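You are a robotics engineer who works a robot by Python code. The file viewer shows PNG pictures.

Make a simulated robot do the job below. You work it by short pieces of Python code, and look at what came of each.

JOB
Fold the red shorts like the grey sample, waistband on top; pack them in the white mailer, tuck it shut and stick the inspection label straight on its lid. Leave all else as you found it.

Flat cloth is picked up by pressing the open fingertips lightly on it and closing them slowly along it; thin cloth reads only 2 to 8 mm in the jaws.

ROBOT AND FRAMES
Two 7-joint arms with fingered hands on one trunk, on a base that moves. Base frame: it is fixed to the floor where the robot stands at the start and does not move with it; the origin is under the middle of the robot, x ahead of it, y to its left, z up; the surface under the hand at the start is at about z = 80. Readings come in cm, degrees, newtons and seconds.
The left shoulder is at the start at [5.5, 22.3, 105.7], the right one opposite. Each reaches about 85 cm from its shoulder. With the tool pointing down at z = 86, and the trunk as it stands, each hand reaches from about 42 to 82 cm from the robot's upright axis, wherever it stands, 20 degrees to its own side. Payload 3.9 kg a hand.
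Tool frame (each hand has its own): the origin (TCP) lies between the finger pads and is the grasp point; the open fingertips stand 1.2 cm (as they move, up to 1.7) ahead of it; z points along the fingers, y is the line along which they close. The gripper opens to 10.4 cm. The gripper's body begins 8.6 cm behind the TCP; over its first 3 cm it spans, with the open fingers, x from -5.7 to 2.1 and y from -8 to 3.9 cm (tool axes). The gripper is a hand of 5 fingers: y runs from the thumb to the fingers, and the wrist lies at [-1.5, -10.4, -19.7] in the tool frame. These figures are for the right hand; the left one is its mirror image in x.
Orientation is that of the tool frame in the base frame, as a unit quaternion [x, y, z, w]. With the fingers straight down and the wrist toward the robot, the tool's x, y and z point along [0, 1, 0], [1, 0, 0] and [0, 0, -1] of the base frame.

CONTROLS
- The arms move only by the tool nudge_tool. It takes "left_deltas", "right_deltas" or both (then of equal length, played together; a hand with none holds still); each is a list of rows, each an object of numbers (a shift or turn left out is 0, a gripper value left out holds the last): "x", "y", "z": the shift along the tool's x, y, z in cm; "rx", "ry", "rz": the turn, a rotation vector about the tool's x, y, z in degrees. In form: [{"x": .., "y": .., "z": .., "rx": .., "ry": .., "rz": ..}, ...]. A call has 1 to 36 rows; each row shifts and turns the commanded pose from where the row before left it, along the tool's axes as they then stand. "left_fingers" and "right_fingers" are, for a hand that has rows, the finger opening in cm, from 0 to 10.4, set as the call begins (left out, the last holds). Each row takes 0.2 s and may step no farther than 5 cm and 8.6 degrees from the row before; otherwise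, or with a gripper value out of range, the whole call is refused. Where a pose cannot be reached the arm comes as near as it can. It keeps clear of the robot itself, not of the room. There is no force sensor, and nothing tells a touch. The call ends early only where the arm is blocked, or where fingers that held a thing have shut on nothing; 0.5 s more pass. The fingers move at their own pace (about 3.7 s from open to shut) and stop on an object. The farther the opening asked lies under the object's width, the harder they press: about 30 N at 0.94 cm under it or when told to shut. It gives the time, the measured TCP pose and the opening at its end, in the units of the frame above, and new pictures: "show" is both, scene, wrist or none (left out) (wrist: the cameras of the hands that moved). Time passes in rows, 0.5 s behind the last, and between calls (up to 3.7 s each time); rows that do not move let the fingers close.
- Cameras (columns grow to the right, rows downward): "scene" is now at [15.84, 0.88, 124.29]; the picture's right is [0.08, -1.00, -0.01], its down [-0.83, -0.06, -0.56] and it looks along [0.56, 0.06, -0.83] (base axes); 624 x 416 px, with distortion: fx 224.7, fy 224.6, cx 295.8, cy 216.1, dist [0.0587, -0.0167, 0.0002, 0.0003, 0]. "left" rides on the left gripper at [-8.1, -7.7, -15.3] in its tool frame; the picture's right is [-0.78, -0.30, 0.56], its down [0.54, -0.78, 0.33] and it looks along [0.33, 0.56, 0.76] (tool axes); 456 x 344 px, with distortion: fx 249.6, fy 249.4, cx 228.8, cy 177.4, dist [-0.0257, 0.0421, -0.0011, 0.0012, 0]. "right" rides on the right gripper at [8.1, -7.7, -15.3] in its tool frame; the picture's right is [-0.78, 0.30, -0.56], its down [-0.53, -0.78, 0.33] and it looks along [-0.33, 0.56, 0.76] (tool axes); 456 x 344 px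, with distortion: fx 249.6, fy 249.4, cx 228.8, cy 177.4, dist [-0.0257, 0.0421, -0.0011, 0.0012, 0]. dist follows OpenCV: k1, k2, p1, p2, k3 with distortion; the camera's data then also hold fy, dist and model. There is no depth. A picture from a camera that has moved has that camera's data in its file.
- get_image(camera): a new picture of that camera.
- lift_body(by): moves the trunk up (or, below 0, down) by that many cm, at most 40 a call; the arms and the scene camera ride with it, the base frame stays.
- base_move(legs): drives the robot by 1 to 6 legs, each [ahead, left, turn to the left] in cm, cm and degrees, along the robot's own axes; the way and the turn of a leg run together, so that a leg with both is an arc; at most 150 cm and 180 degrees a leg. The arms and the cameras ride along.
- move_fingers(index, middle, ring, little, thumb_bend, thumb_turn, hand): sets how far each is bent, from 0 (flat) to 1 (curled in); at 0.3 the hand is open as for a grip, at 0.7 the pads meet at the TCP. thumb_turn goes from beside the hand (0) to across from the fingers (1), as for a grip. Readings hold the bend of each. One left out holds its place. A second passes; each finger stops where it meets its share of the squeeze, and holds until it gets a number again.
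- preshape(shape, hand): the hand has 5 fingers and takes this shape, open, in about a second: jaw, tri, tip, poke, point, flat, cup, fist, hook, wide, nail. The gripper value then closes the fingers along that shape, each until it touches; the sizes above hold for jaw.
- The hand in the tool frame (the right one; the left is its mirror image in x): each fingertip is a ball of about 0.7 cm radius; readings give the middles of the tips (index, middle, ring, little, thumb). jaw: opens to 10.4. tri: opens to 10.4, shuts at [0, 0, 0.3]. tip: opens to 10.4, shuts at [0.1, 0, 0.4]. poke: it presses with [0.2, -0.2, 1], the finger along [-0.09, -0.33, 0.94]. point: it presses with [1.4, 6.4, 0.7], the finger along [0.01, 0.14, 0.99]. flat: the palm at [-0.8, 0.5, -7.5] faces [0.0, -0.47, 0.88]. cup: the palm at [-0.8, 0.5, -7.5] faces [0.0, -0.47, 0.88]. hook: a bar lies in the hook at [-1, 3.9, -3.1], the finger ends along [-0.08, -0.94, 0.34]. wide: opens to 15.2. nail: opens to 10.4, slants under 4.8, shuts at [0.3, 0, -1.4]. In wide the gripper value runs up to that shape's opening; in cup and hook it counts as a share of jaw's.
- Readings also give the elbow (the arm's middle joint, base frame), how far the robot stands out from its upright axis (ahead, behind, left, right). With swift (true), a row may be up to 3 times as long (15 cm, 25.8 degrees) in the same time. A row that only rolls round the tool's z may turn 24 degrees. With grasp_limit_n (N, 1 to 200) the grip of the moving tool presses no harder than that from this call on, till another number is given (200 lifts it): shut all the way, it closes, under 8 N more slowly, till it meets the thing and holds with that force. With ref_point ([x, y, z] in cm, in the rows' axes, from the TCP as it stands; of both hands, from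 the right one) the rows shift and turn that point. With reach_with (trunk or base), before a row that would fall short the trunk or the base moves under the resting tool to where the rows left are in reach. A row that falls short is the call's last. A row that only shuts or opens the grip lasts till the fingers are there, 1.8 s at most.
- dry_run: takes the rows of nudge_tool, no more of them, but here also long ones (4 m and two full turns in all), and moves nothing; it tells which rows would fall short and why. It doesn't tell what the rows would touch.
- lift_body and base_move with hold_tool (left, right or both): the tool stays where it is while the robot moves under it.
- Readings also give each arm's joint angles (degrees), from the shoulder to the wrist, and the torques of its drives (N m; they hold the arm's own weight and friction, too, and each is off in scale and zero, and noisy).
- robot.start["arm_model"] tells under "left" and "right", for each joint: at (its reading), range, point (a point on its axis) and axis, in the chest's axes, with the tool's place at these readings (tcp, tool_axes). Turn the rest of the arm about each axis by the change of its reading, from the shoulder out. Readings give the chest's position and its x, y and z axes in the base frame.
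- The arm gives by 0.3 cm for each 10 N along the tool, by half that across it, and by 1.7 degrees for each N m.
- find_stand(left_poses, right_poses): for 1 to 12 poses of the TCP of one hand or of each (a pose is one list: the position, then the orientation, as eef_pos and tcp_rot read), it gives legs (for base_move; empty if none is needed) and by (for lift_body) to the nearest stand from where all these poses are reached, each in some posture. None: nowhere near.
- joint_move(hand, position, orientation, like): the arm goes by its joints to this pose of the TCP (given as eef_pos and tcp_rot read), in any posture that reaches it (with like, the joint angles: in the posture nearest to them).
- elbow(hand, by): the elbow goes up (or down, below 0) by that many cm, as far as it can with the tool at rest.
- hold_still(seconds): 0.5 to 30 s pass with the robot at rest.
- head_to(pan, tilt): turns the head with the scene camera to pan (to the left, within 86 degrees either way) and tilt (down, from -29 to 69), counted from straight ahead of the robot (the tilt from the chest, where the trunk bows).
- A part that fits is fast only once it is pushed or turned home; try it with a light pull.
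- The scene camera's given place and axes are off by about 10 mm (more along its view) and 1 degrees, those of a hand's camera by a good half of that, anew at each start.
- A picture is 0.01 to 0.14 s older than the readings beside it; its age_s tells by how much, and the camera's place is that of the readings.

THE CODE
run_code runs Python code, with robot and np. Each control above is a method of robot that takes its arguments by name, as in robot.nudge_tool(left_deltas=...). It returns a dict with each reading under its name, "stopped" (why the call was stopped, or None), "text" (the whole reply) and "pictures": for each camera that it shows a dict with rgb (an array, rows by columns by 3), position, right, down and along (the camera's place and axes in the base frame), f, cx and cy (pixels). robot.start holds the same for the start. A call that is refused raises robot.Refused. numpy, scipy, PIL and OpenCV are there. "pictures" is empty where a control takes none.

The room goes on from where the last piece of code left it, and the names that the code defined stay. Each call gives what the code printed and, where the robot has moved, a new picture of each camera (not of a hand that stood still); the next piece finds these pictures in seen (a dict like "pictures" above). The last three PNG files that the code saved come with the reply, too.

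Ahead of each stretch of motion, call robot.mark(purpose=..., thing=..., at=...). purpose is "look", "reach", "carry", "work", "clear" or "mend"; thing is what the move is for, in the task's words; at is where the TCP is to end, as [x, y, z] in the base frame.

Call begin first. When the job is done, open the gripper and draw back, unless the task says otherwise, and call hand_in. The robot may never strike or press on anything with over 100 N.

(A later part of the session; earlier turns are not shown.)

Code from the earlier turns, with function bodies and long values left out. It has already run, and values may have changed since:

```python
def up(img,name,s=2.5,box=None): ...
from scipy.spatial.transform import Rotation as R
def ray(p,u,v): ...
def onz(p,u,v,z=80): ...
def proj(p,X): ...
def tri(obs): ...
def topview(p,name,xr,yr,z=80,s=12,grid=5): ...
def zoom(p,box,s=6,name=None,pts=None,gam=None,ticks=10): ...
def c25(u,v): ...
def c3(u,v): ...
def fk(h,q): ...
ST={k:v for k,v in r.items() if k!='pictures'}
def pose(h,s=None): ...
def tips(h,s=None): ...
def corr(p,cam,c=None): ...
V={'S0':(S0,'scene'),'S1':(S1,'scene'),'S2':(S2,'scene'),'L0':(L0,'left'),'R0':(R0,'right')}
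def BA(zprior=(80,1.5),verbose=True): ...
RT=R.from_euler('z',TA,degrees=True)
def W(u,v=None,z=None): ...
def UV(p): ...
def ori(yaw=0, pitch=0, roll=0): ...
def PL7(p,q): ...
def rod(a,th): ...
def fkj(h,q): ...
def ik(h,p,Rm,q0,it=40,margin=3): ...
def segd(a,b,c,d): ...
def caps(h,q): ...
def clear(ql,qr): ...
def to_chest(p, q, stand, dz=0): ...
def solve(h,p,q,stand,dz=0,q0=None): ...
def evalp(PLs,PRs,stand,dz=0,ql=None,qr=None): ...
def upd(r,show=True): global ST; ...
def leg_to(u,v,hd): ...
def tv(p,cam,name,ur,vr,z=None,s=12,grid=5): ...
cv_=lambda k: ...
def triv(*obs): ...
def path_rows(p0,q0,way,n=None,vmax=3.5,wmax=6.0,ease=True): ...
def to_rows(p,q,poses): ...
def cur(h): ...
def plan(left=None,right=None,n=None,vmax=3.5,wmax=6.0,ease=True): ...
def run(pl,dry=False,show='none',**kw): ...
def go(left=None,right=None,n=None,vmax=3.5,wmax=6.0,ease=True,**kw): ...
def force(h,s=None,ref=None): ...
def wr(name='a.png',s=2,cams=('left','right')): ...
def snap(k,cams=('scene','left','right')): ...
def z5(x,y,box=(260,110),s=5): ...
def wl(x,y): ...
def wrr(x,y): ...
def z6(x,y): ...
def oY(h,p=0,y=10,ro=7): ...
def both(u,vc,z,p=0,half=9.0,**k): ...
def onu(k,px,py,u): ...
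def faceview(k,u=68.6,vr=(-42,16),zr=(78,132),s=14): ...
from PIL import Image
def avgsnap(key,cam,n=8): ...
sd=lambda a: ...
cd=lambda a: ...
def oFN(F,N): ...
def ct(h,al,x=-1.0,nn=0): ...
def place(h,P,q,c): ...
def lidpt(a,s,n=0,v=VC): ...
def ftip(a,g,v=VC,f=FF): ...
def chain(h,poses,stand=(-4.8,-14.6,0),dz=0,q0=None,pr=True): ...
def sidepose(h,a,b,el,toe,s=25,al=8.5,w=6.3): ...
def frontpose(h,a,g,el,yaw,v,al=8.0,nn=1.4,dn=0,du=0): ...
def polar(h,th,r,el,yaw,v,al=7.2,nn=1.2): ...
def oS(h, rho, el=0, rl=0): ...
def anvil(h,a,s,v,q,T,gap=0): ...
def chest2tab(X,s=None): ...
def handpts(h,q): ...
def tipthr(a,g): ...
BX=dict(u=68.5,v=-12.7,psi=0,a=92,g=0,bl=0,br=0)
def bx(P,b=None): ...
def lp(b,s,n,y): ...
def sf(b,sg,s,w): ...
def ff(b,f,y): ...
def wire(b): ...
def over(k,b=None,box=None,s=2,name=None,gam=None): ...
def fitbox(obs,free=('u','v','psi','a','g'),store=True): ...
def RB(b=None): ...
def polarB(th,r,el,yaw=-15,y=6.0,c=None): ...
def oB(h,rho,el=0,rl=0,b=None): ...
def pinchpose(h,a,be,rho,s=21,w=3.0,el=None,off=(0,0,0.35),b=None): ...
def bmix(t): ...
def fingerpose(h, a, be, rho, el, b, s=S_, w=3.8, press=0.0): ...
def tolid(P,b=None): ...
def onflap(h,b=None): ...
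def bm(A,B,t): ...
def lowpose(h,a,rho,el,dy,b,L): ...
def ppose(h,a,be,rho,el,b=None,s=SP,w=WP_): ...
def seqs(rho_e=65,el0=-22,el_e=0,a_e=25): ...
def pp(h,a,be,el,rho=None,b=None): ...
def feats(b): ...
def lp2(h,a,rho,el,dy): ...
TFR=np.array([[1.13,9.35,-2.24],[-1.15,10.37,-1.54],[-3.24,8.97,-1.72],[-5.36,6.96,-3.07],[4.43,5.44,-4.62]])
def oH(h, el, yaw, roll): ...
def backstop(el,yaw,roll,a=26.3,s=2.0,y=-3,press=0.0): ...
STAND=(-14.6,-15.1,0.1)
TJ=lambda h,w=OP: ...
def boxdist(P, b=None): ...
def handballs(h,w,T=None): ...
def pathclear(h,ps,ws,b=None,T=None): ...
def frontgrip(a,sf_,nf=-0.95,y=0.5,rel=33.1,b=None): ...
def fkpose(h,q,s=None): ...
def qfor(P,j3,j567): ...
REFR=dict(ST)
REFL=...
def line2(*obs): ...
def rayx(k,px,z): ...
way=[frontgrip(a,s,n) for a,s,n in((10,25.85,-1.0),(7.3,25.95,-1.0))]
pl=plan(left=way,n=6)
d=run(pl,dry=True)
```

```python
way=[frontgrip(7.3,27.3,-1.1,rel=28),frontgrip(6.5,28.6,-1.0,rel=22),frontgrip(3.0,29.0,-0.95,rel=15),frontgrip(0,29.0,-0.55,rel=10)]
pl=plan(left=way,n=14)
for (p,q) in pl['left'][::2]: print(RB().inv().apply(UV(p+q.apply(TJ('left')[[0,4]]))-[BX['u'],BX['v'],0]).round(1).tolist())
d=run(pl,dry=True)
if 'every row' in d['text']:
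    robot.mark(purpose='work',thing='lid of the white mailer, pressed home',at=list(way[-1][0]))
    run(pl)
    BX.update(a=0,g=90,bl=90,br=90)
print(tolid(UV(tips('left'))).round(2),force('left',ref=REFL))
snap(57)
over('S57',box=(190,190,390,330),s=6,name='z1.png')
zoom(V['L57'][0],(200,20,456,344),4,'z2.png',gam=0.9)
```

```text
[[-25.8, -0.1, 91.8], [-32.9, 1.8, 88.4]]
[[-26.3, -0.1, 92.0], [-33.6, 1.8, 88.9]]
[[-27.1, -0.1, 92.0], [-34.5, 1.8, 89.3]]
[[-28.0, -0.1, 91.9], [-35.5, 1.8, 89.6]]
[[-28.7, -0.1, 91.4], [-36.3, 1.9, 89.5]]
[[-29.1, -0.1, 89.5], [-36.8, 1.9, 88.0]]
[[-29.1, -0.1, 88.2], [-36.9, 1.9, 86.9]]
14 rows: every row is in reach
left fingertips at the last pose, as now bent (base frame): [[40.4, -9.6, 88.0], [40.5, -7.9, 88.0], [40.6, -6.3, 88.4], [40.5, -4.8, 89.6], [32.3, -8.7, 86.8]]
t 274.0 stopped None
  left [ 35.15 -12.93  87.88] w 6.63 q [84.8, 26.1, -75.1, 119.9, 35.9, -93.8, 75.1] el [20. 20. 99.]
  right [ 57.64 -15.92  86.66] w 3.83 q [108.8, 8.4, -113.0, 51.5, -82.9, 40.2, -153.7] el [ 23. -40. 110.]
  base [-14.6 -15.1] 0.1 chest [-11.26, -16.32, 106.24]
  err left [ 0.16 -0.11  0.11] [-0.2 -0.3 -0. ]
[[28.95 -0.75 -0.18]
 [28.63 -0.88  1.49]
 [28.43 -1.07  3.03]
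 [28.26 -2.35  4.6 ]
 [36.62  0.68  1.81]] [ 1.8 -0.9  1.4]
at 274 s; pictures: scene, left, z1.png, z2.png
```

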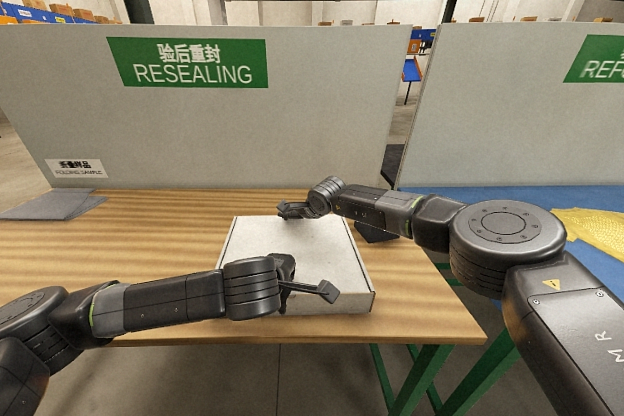

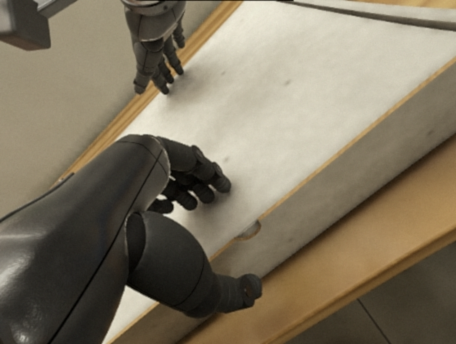

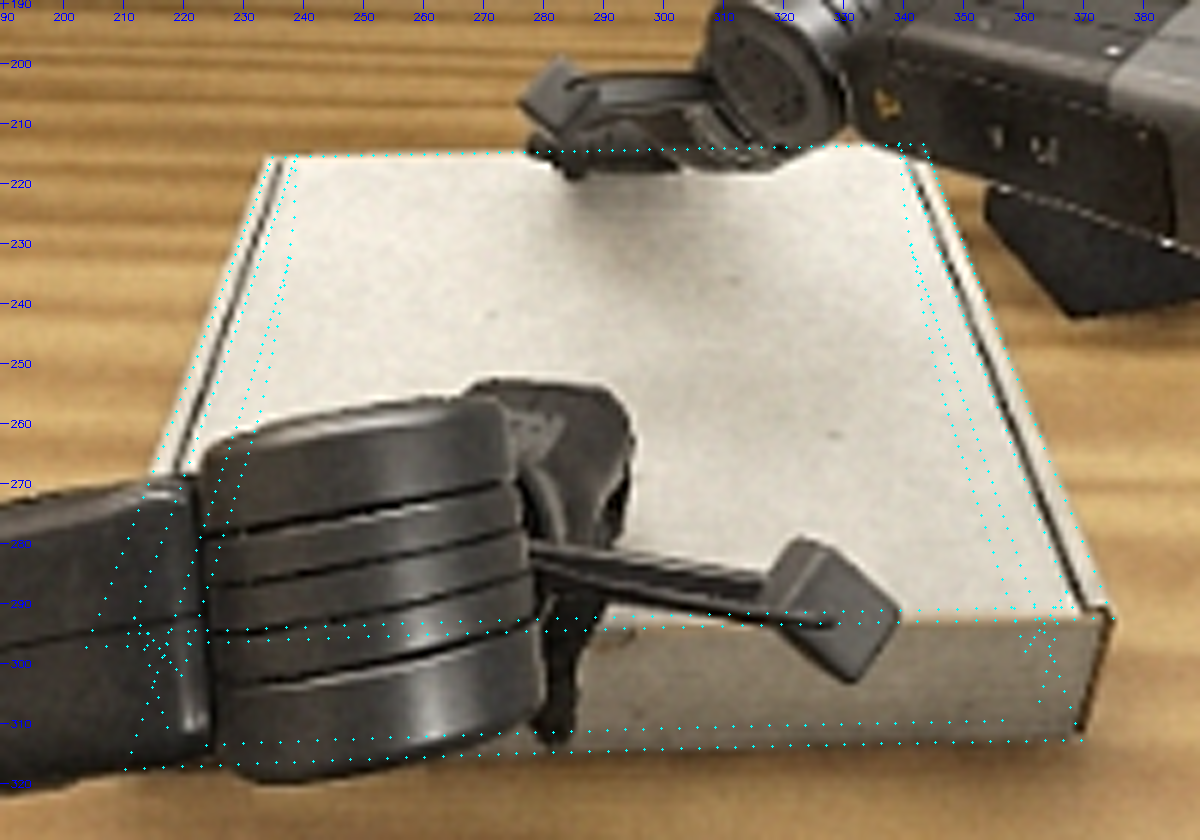

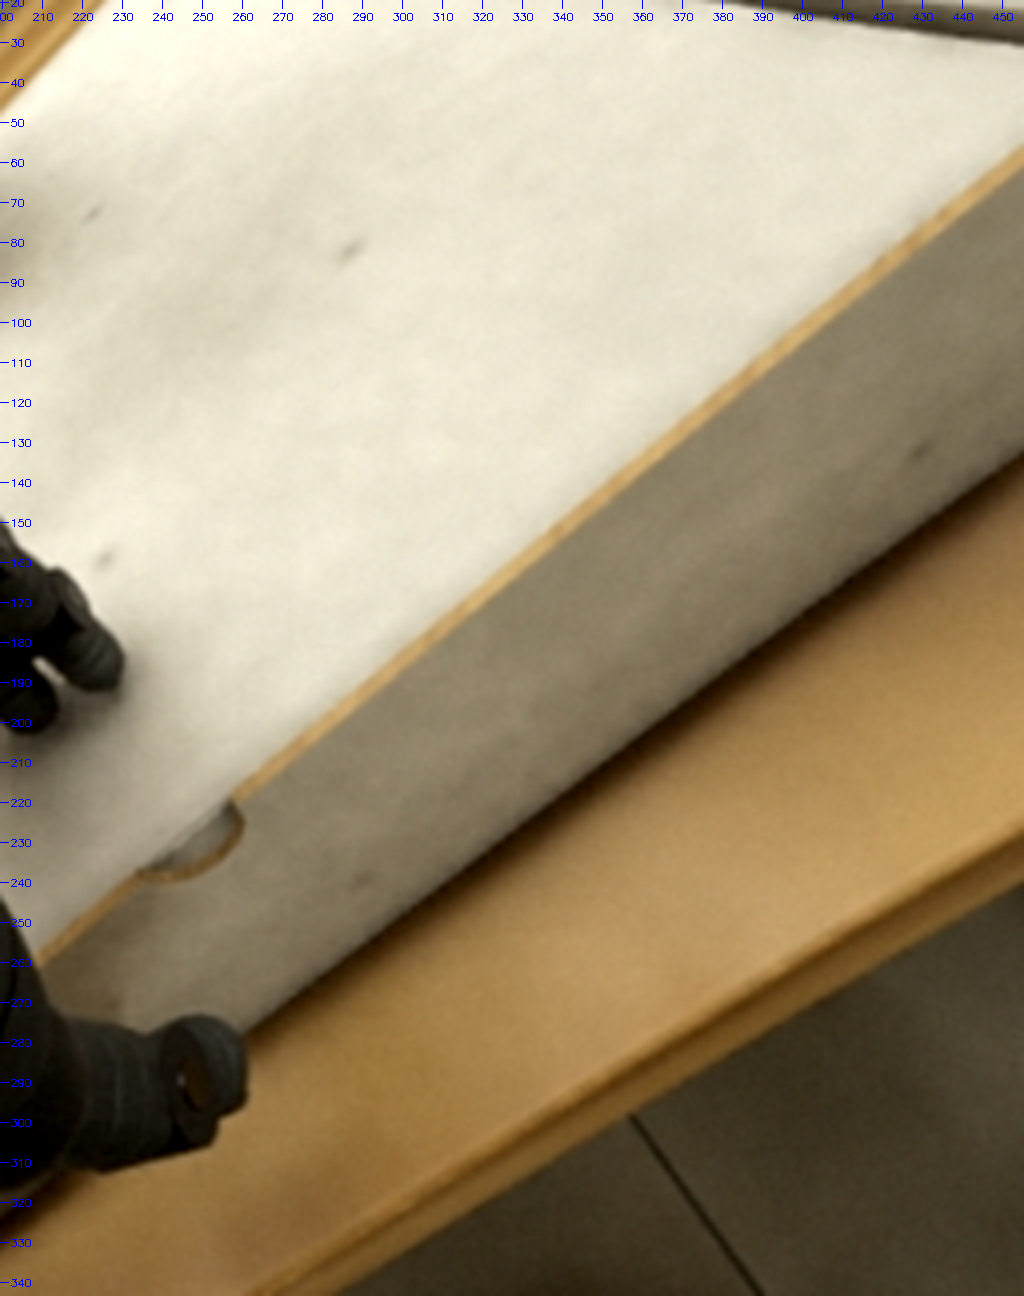

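```python
a=zoom(V['S38'][0],(355,212,430,272),9,None,gam=0.9);b=zoom(V['S51'][0],(345,195,420,255),9,None,gam=0.9)
Image.fromarray(np.hstack([a,b])).save('z1.png')
a=zoom(V['R45'][0],(356,90,456,210),6,None,gam=0.9);b=zoom(V['L45'][0],(230,240,330,344),6,None,gam=0.9)
Image.fromarray(np.hstack([a,np.pad(b,((0,a.shape[0]-b.shape[0]),(0,0),(0,0)))])).save('z2.png')
a=zoom(V['L50'][0],(300,0,440,70),7,None,gam=0.8);b=zoom(V['L53'][0],(305,0,445,70),7,None,gam=0.8)
Image.fromarray(np.vstack([a,b])).save('w.png')
print(sorted(V.keys()))
```

```text
['L0', 'L10', 'L11', 'L12', 'L13', 'L14', 'L15', 'L16', 'L17', 'L18', 'L19', 'L20', 'L21', 'L22', 'L23', 'L24', 'L25', 'L26', 'L27', 'L28', 'L29', 'L3', 'L30', 'L31', 'L32', 'L33', 'L34', 'L35', 'L36', 'L37', 'L38', 'L39', 'L40', 'L41', 'L42', 'L43', 'L44', 'L45', 'L46', 'L47', 'L48', 'L5', 'L50', 'L51', 'L53', 'L54', 'L55', 'L56', 'L57', 'L6', 'L7', 'L8', 'L9', 'R0', 'R10', 'R11', 'R12', 'R13', 'R14', 'R15', 'R16', 'R17', 'R18', 'R19', 'R20', 'R21', 'R22', 'R23', 'R24', 'R25', 'R26', 'R27', 'R28', 'R29', 'R3', 'R30', 'R31', 'R32', 'R33', 'R34', 'R35', 'R36', 'R37', 'R38', 'R39', 'R40', 'R41', 'R42', 'R43', 'R44', 'R45', 'R46', 'R47', 'R48', 'R5', 'R50', 'R51', 'R53', 'R54', 'R55', 'R56', 'R57', 'R6', 'R7', 'R8', 'R9', 'S0', 'S1', 'S10', 'S11', 'S12', 'S13', 'S14', 'S15', 'S16', 'S17', 'S18', 'S19', 'S2', 'S20', 'S21', 'S22', 'S23', 'S24', 'S25', 'S26', 'S27', 'S28', 'S29', 'S3', 'S30', 'S31', 'S32', 'S33', 'S34', 'S35', 'S36', 'S37', 'S38', 'S39', 'S40', 'S41', 'S42', 'S43', 'S44', 'S45', 'S46', 'S47', 'S48', 'S49', 'S5', 'S50', 'S51', 'S52', 'S53', 'S54', 'S55', 'S56', 'S57', 'S6', 'S7', 'S8', 'S9']
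at 274 s; pictures: z1.png, z2.png, w.png
```

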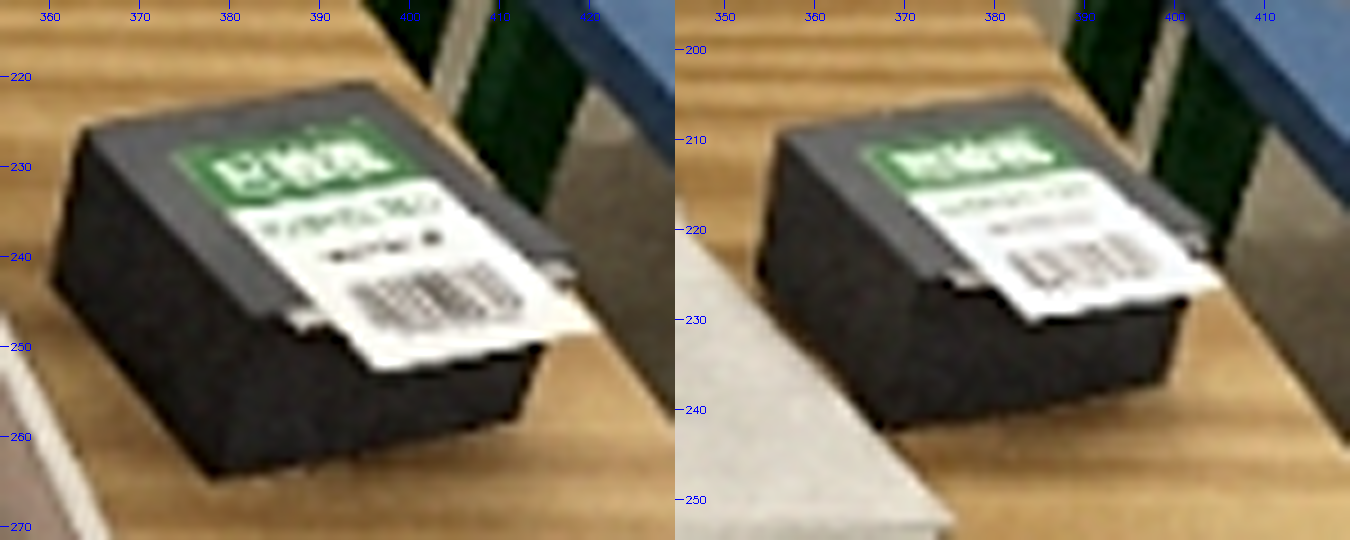

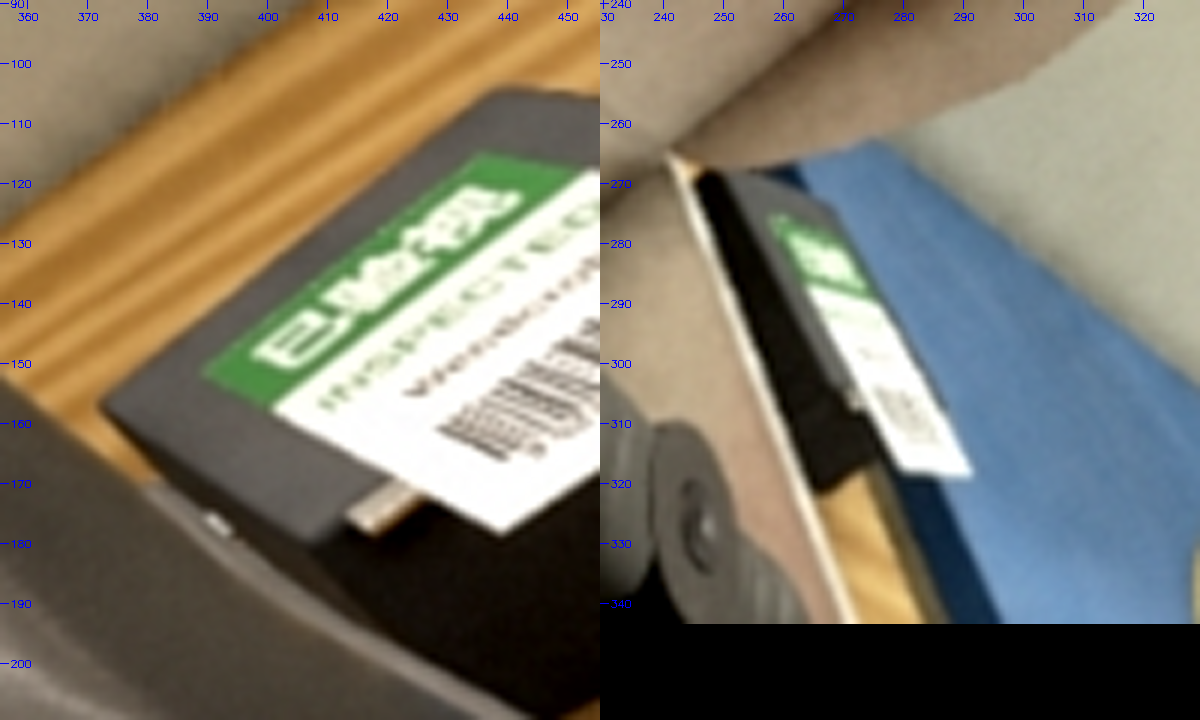

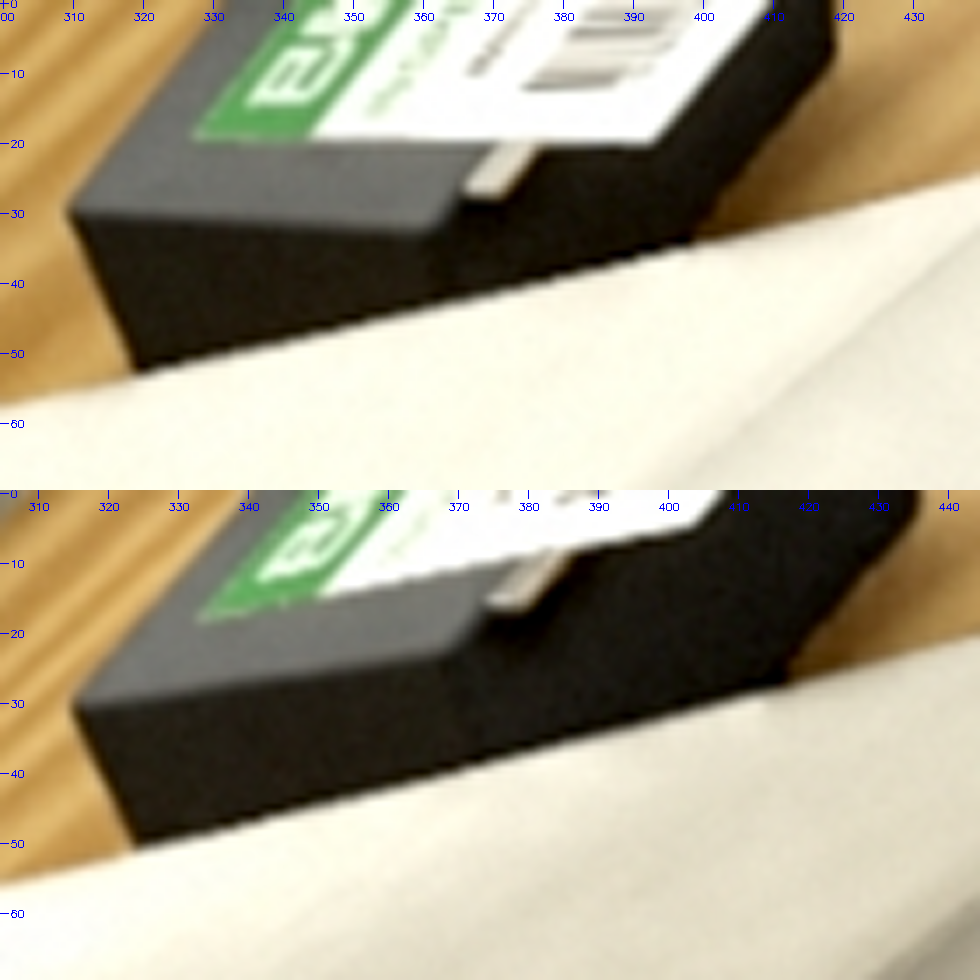

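```python
LB=dict(
FL=triv(('S38',(373,228)),('S51',(364.5,211)),('R45',(389,151.5)),('L45',(257.5,276)),('L50',(326.7,19.3)),('L53',(332.5,18.2))),
FR=triv(('S38',(395,224.5)),('S51',(385,208)),('R45',(435.5,114.7))),
NL=triv(('S38',(396,252.7)),('S51',(384.3,230.3)),('R45',(439.3,178.5)),('L45',(279,318)),('L50',(393.3,20.2)),('L53',(403.5,5))),
NR=triv(('S38',(421.3,248)),('S51',(405.5,226.3)),('L45',(292,319))),
barL=triv(('S38',(387.5,248.3)),('R45',(416.5,178.7)),('L50',(371.5,27.7)),('L53',(379.5,17))),
topNL=triv(('S38',(382.3,247)),('S51',(372,225.7)),('R45',(407,180.3)),('L50',(361,33)),('L53',(369,23))),
topFL=triv(('S38',(363.5,226)),('S51',(356,209.3)),('R45',(372,157)),('L50',(309,30)),('L53',(315,30.5))))
for k,v in LB.items(): print(k,v)
print(UV(onz(cv_('S38'),378,265,80.13)).round(1),UV(onz(cv_('S38'),412,258.3,80.13)).round(1),UV(onz(cv_('S38'),360,243,80.13)).round(1))
e=LB['FL'][0]-LB['NL'][0];print(e,np.degrees(np.arctan2(e[1],e[0])),np.linalg.norm(e));e=LB['NL'][0]-LB['NR'][0];print(e,np.degrees(np.arctan2(-e[0],e[1])),np.linalg.norm(e))
tv(*V['S38'],'z1.png',(52,76),(-52,-30),z=float(LB['NL'][0][2]),s=35)
```

```text
FL (array([ 69.7, -39.8,  87.4]), [0.3, 0.24, 0.12, 0.44, 0.09, 0.19])
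FR (array([ 72.1, -47.4,  87.3]), [0.1, 0.11, 0.06])
NL (array([ 58.5, -42.8,  87.1]), [0.27, 0.08, 0.06, 0.29, 0.18, 0.17])
NR (array([ 60.4, -50.1,  87.3]), [0.11, 0.1, 0.17])
barL (array([ 60.3, -41. ,  87.3]), [0.14, 0.03, 0.11, 0.04])
topNL (array([ 61.2, -39.9,  87.1]), [0.14, 0.1, 0.06, 0.09, 0.14])
topFL (array([ 71.6, -37.2,  87.1]), [0.07, 0.16, 0.07, 0.06, 0.18])
[ 61.2 -39.9  80.1] [ 64.1 -51.1  80.1] [ 71.5 -37.   80.1]
[11.2  3.   0.3] 14.995079129175982 11.598706824469703
[-1.9  7.3 -0.2] 14.588918732874616 7.5458597919653965
at 274 s; pictures: z1.png
```

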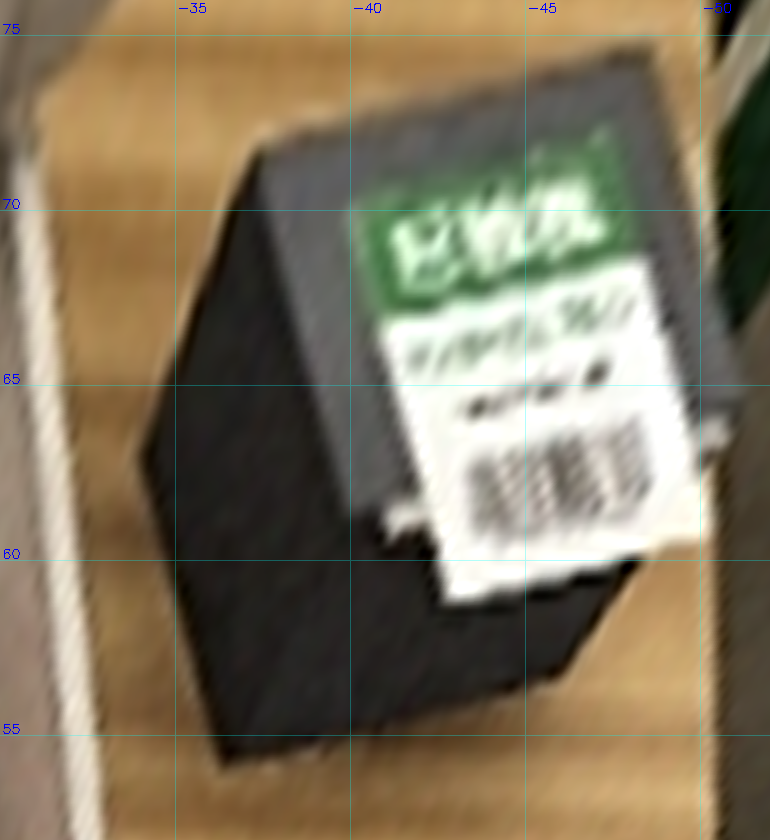

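```python
LY=15.0;LN=np.array([59.45,-46.45,87.25]);LE=np.array([cd(LY),sd(LY),0]);LLEN=11.6
def oL(yaw,pd):
    z=np.array([cd(yaw)*cd(pd),sd(yaw)*cd(pd),-sd(pd)]);y=np.array([-cd(yaw)*sd(pd),-sd(yaw)*sd(pd),-cd(pd)])
    return RT*R.from_matrix(np.array([np.cross(y,z),y,z]).T)
CP=np.array([-0.1,-0.1,0.33])
GL=place('right',LN+LE*1.15,oL(LY,5),CP)
PRE=(GL[0]+W(-LE*9)+[0,0,9.5],oL(LY,5))
p,q=cur('right')
wayR=[(p+W(-1,-0.5,4),q),(W(53,-24,98),RB()*oH('right',-24,22,35)),(W(51,-35,100),oH('right',-24,20,95)),(W(50.5,-45,99),oH('right',-40,18,150)),PRE]
print('last turn',np.degrees((wayR[-2][1].inv()*PRE[1]).magnitude()))
psR=path_rows(p,q,wayR,30,3.5,7,True)
rows=to_rows(p,q,psR);print('max step',max(np.linalg.norm([r['x'],r['y'],r['z']]) for r in rows).round(1),max(np.linalg.norm([r['rx'],r['ry'],r['rz']]) for r in rows).round(1))
print('min tip z',[float(UV(a+b.apply(TFR))[:,2].min().round(1)) for a,b in psR][::2])
LC=bx([-16.6,0,87.6])[0]
PLC=place('right',bx([-16.6-LLEN/2+1.3,0,90.6])[0],oL(BX['psi'],25),CP)
rest=[(GL[0]+W(-LE*5),GL[1]),GL,(GL[0]+W(LE*0.9)+[0,0,4],oL(LY,22)),(GL[0]+W(-2,3,11),oL(LY,18)),(PLC[0]+[0,0,7],oL(BX['psi'],18)),PLC]
out=chain('right',psR+path_rows(*PRE,rest,30,3.5,6,False),stand=STAND,pr=14)
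d=robot.dry_run(right_deltas=to_rows(p,q,psR+rest));print(d['text'])
```

```text
last turn 41.96985571657384
max step 3.3 8.6
min tip z [87.6, 90.2, 93.8, 97.3, 97.2, 95.8, 94.3, 92.8, 91.4, 90.5, 89.5, 88.3, 87.3, 86.7, 86.5]
    0 [ 57. -16.  86.] [ 108.    7. -113.   50.  -81.   43. -155.] 0.0 17
    5 [ 54. -20.  95.] [ 116.   20. -108.   63.  -75.   46. -147.] 0.0 25
    9 [ 52. -28.  99.] [ 112.   41. -100.   74.  -62.   40. -137.] 0.0 35
    14 [ 51. -35. 100.] [ 101.   57.  -93.   84.  -44.   27. -125.] 0.0 47
    18 [ 51. -41. 100.] [ 104.   67. -102.   93.  -38.   15.  -98.] 0.01 45
    23 [ 51. -47.  98.] [ 136.   64. -140.  101. -104.   11.   16.] 0.03 7
    27 [ 51. -49.  97.] [ 138.   59. -138.   99.  -96.   28.   29.] 0.0 9
    32 [ 54. -48.  88.] [ 125.   53. -139.   93. -108.   19.   42.] 0.0 8
    36 [ 61. -46.  87.] [ 117.   41. -134.   73.  -80.   20.   18.] 0.0 13
    41 [ 60. -45.  95.] [ 123.   36. -127.   64.  -66.   47.    6.] 0.0 20
    45 [ 56. -40.  98.] [ 134.   36. -132.   82.  -75.   44.   27.] 0.0 15
    50 [ 50. -25.  98.] [ 140.   18. -134.   94.  -83.   44.   64.] 0.0 13
    54 [ 47. -15.  98.] [ 141.    3. -130.   91.  -81.   48.   79.] 0.0 17
    59 [ 47. -14.  91.] [ 133.   -2. -131.   85.  -78.   49.   79.] 0.0 16
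every row is in reach
right fingertips at the last pose, as now bent (base frame): [[44.2, -10.2, 83.9], [43.5, -8.2, 82.7], [43.5, -6.3, 83.8], [41.0, -3.9, 85.4], [42.1, -13.4, 87.6]]
at 274 s; pictures: scene
```

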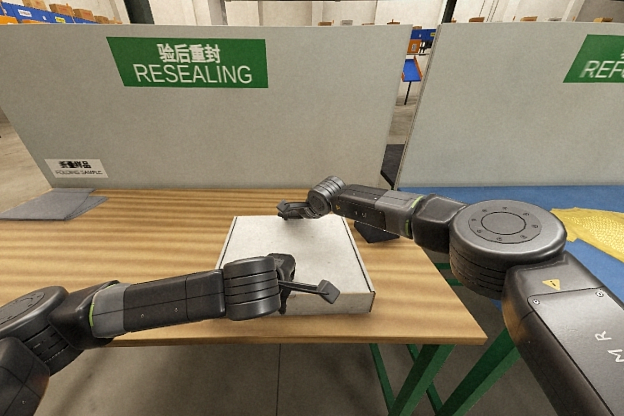

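```python
N_=32
psR=path_rows(*cur('right'),wayR,N_,3.5,7,True)
dsp=np.array([LN+LE*a+np.array([-LE[1],LE[0],0])*b for a in np.arange(0,14,.5) for b in np.arange(-6,6.1,.5)])
print('to label',min(np.linalg.norm(UV(a+b.apply(TFR))[:,None]-dsp[None],axis=2).min() for a,b in psR).round(1))
p,q=cur('left');deep=(p+[0,0,-0.7],q)
WAIT=(W(42,7,99),RB()*oH('left',-28,45,0))
psL=path_rows(p,q,[deep],4,3.5,6,True)+[deep]*2+path_rows(*deep,[(p+W(-0.3,0.3,4),q),WAIT],18,3.5,6,True);psL+=[psL[-1]]*(N_-len(psL))
ol=chain('left',psL,stand=STAND,pr=3);orr=chain('right',psR,stand=STAND,pr=False)
print([round(clear(a[0],b[0])[0]) for a,b in zip(ol,orr)])
d=run(dict(left=psL,right=psR),dry=True)
if 'every row' in d['text']:
    robot.mark(purpose='reach',thing='inspection label',at=list(GL[0]))
    r=run(dict(left=psL,right=psR),right_fingers=10.4)
    if not r['stopped']:
        upd(robot.preshape(shape='jaw',hand='right'));upd(robot.preshape(shape='flat',hand='left'))
snap(58)
over('S58',box=(190,170,450,330),s=5,name='z1.png')
wr('w.png',2)
```

```text
to label 4.7
    0 [ 35. -13.  88.] [ 84.  28. -75. 121.  36. -94.  75.] 0.01 21
    16 [37. -5. 97.] [ 92.  41. -61. 113.  67. -83.  39.] 0.0 31
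    31 [42.  7. 99.] [ 92.  49. -55.  91.  88. -82.  -4.] 0.0 33
[8, 8, 9, 10, 11, 14, 16, 17, 18, 18, 19, 20, 21, 22, 24, 26, 28, 31, 33, 33, 33, 33, 33, 33, 33, 33, 33, 33, 33, 33, 33, 33]
32 rows: every row is in reach
left fingertips at the last pose, as now bent (base frame): [[44.0, 8.7, 98.5], [45.1, 10.0, 98.6], [46.1, 11.3, 98.9], [47.1, 12.4, 100.1], [37.9, 14.1, 98.6]]
right fingertips at the last pose, as now bent (base frame): [[55.8, -44.3, 88.9], [55.0, -42.3, 87.6], [54.2, -40.6, 88.7], [50.9, -39.0, 89.4], [53.4, -48.3, 91.4]]
t 282.5 stopped None
  left [42.17  6.85 98.9 ] w 6.53 q [91.6, 47.6, -54.5, 90.7, 86.6, -82.7, -3.3] el [ 14.  30. 104.]
  right [ 51.54 -48.75  96.82] w 0.0 q [78.0, 62.9, -56.6, 98.1, -112.8, 58.1, 19.2] el [  7. -66. 101.]
  base [-14.6 -15.1] 0.1 chest [-11.26, -16.39, 106.28]
  err left [ 0.17 -0.15 -0.1 ] [ 0.1 -0.2 -0.1]
  err right [-0.03 -0.08  0.14] [ 0.4 -1.4 -0.4]
t 283.4 stopped None
  left [42.18  6.85 98.9 ] w 6.53 q [91.6, 47.6, -54.5, 90.7, 86.6, -82.7, -3.3] el [ 14.  30. 104.]
  right [ 51.54 -48.74  96.79] w 9.77 q [78.0, 62.9, -56.7, 98.1, -112.8, 58.1, 19.2] el [  7. -66. 101.]
  base [-14.6 -15.1] 0.1 chest [-11.26, -16.39, 106.28]
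t 284.3 stopped None
  left [42.18  6.84 98.91] w 0.0 q [91.6, 47.6, -54.5, 90.7, 86.6, -82.7, -3.3] el [ 14.  30. 104.]
  right [ 51.54 -48.75  96.8 ] w 9.64 q [78.0, 62.9, -56.6, 98.1, -112.8, 58.1, 19.2] el [  7. -66. 101.]
  base [-14.6 -15.1] 0.1 chest [-11.26, -16.39, 106.28]
at 285 s; pictures: scene, right, left, z1.png, w.png
```

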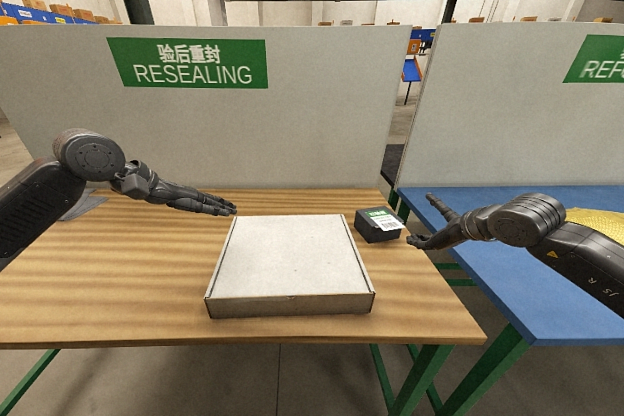

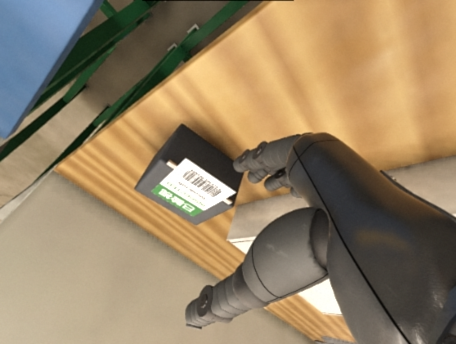

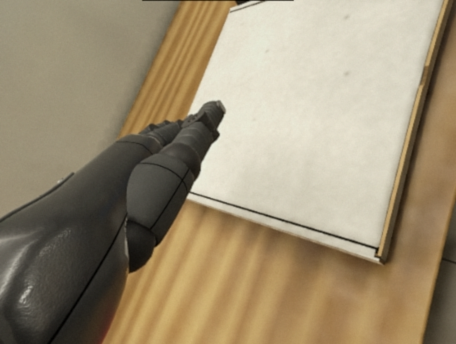

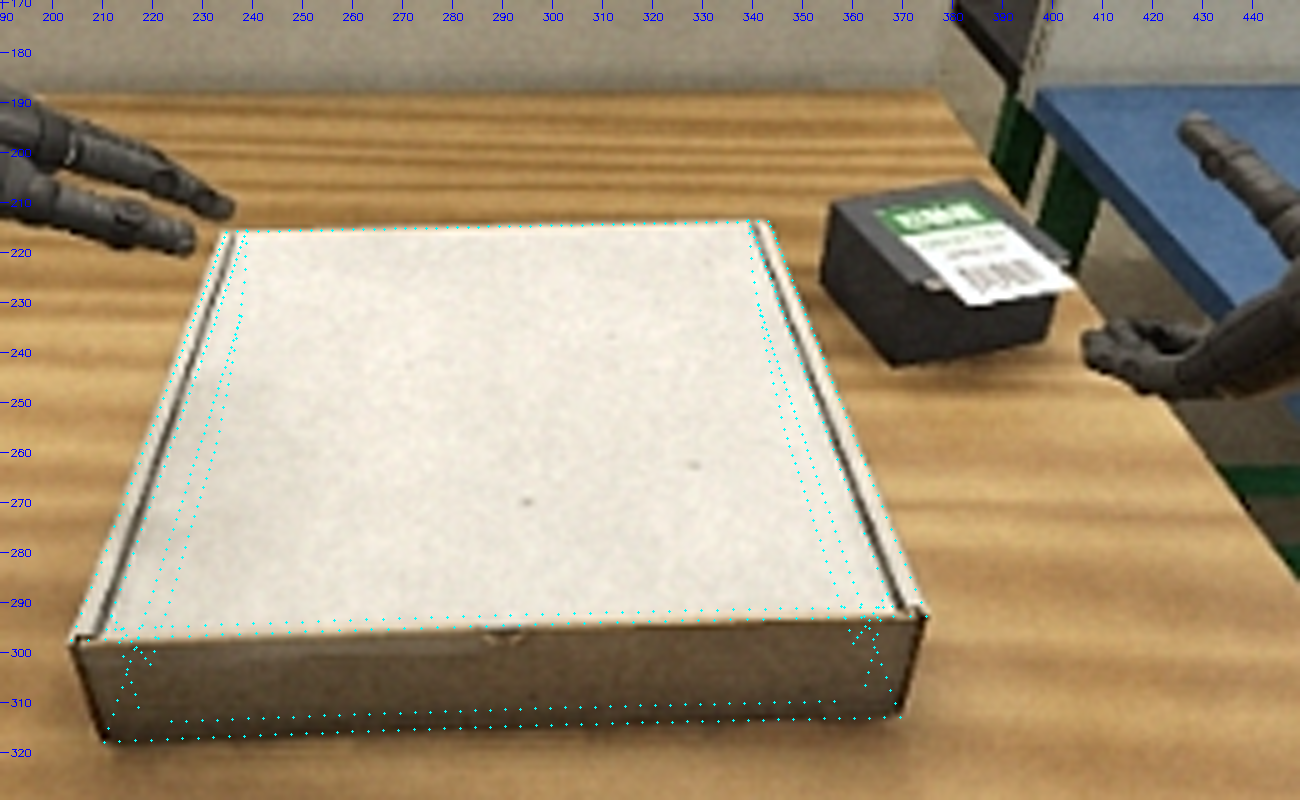

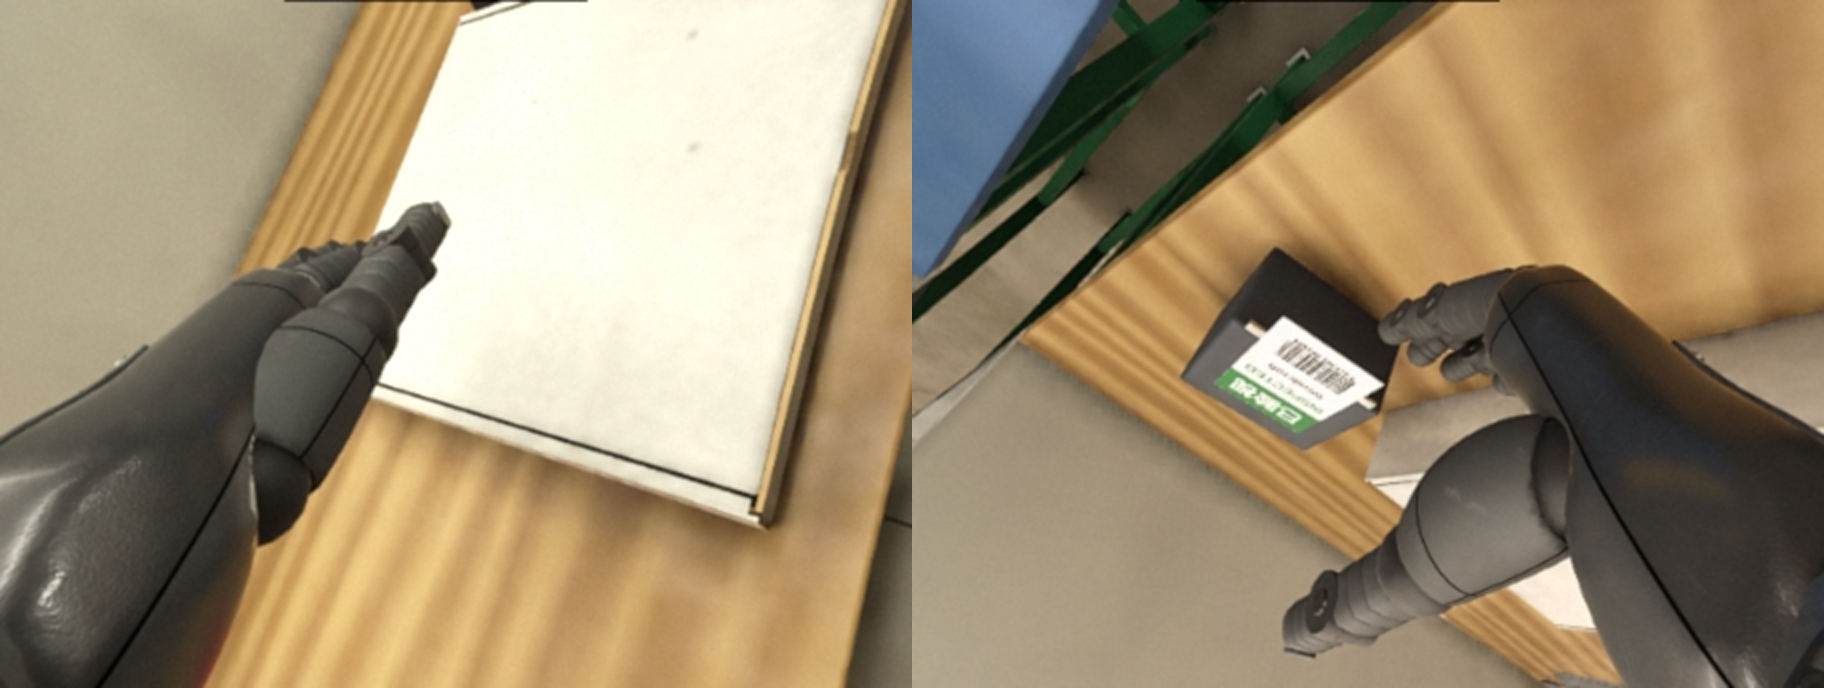

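```python
zoom(V['R58'][0],(130,115,250,235),8,'z1.png',pts=[W(LB[k][0]) for k in LB],gam=1.0)
print(triv(('S38',(396,252.7)),('R45',(439.3,178.5)),('L50',(393.3,20.2)),('R58',(236.3,192.3))),triv(('S38',(421.3,248)),('S51',(405.5,226.3)),('L45',(292,319)),('R58',(185.7,158))))
print(ST['left_fingertips'],ST['right_fingertips'])
```

```text
(array([ 58.3, -42.7,  87.4]), [0.25, 0.13, 0.19, 0.06]) (array([ 60.4, -50. ,  87.3]), [0.12, 0.09, 0.17, 0.02])
[[-1.11, 9.43, -2.19], [1.0, 9.91, -1.28], [3.21, 9.14, -1.74], [5.36, 7.08, -3.13], [-4.65, 5.29, -4.58]] [[0.77, 5.86, 0.19], [-1.12, 5.89, 0.46], [-2.78, 6.03, 0.01], [-4.29, 5.54, -1.89], [0.07, -6.0, 0.14]]
at 285 s; pictures: z1.png
```

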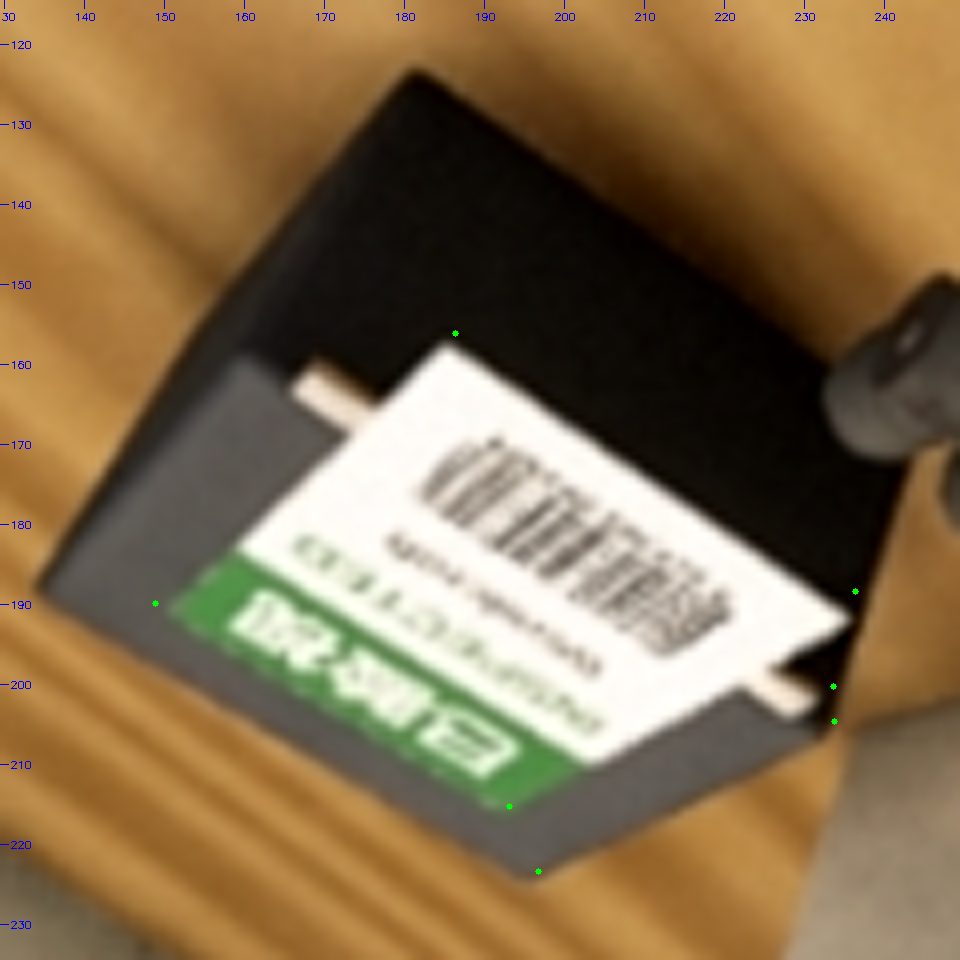

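```python
LY=15.4;LN=np.array([59.35,-46.35,87.35]);LE=np.array([cd(LY),sd(LY),0])
GL=place('right',LN+LE*1.15,oL(LY,5),CP)
way=[(GL[0]+W(-LE*6.5)+[0,0,3],GL[1]),(GL[0]+W(-LE*3.5)+[0,0,0.2],GL[1]),GL]
pl=plan(right=way,n=14)
d=run(pl,dry=True)
if 'every row' in d['text']:
    robot.mark(purpose='reach',thing='inspection label',at=list(GL[0]))
    run(pl,right_fingers=2.4)
snap(59);print(UV(tips('right')).round(2))
zoom(V['R59'][0],(100,130,340,330),5,'z1.png',pts=[W(LB[k][0]) for k in LB],gam=1.0)
zoom(V['S59'][0],(340,190,460,270),8,'z2.png',gam=0.9)
```

```text
14 rows: every row is in reach
right fingertips at the last pose, as now bent (base frame): [[65.3, -40.0, 81.7], [64.8, -38.2, 81.7], [63.8, -36.8, 81.7], [61.5, -36.1, 82.3], [65.7, -39.0, 93.6]]
t 290.4 stopped None
  left [42.17  6.87 98.9 ] w 0.0 q [91.6, 47.7, -54.4, 90.8, 86.6, -82.7, -3.2] el [ 14.  31. 104.]
  right [ 60.38 -46.21  87.63] w 2.31 q [74.5, 46.5, -60.0, 74.9, -117.4, 47.5, 10.7] el [ 13. -60.  97.]
  base [-14.6 -15.1] 0.1 chest [-11.22, -16.36, 106.28]
  err right [0.22 0.02 0.35] [ 0.5 -1.3 -0.2]
[[ 60.83 -46.71  85.72]
 [ 60.36 -45.07  85.7 ]
 [ 59.57 -43.54  85.79]
 [ 57.97 -42.38  85.61]
 [ 60.82 -46.08  89.59]]
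at 290 s; pictures: scene, right, z1.png, z2.png
```

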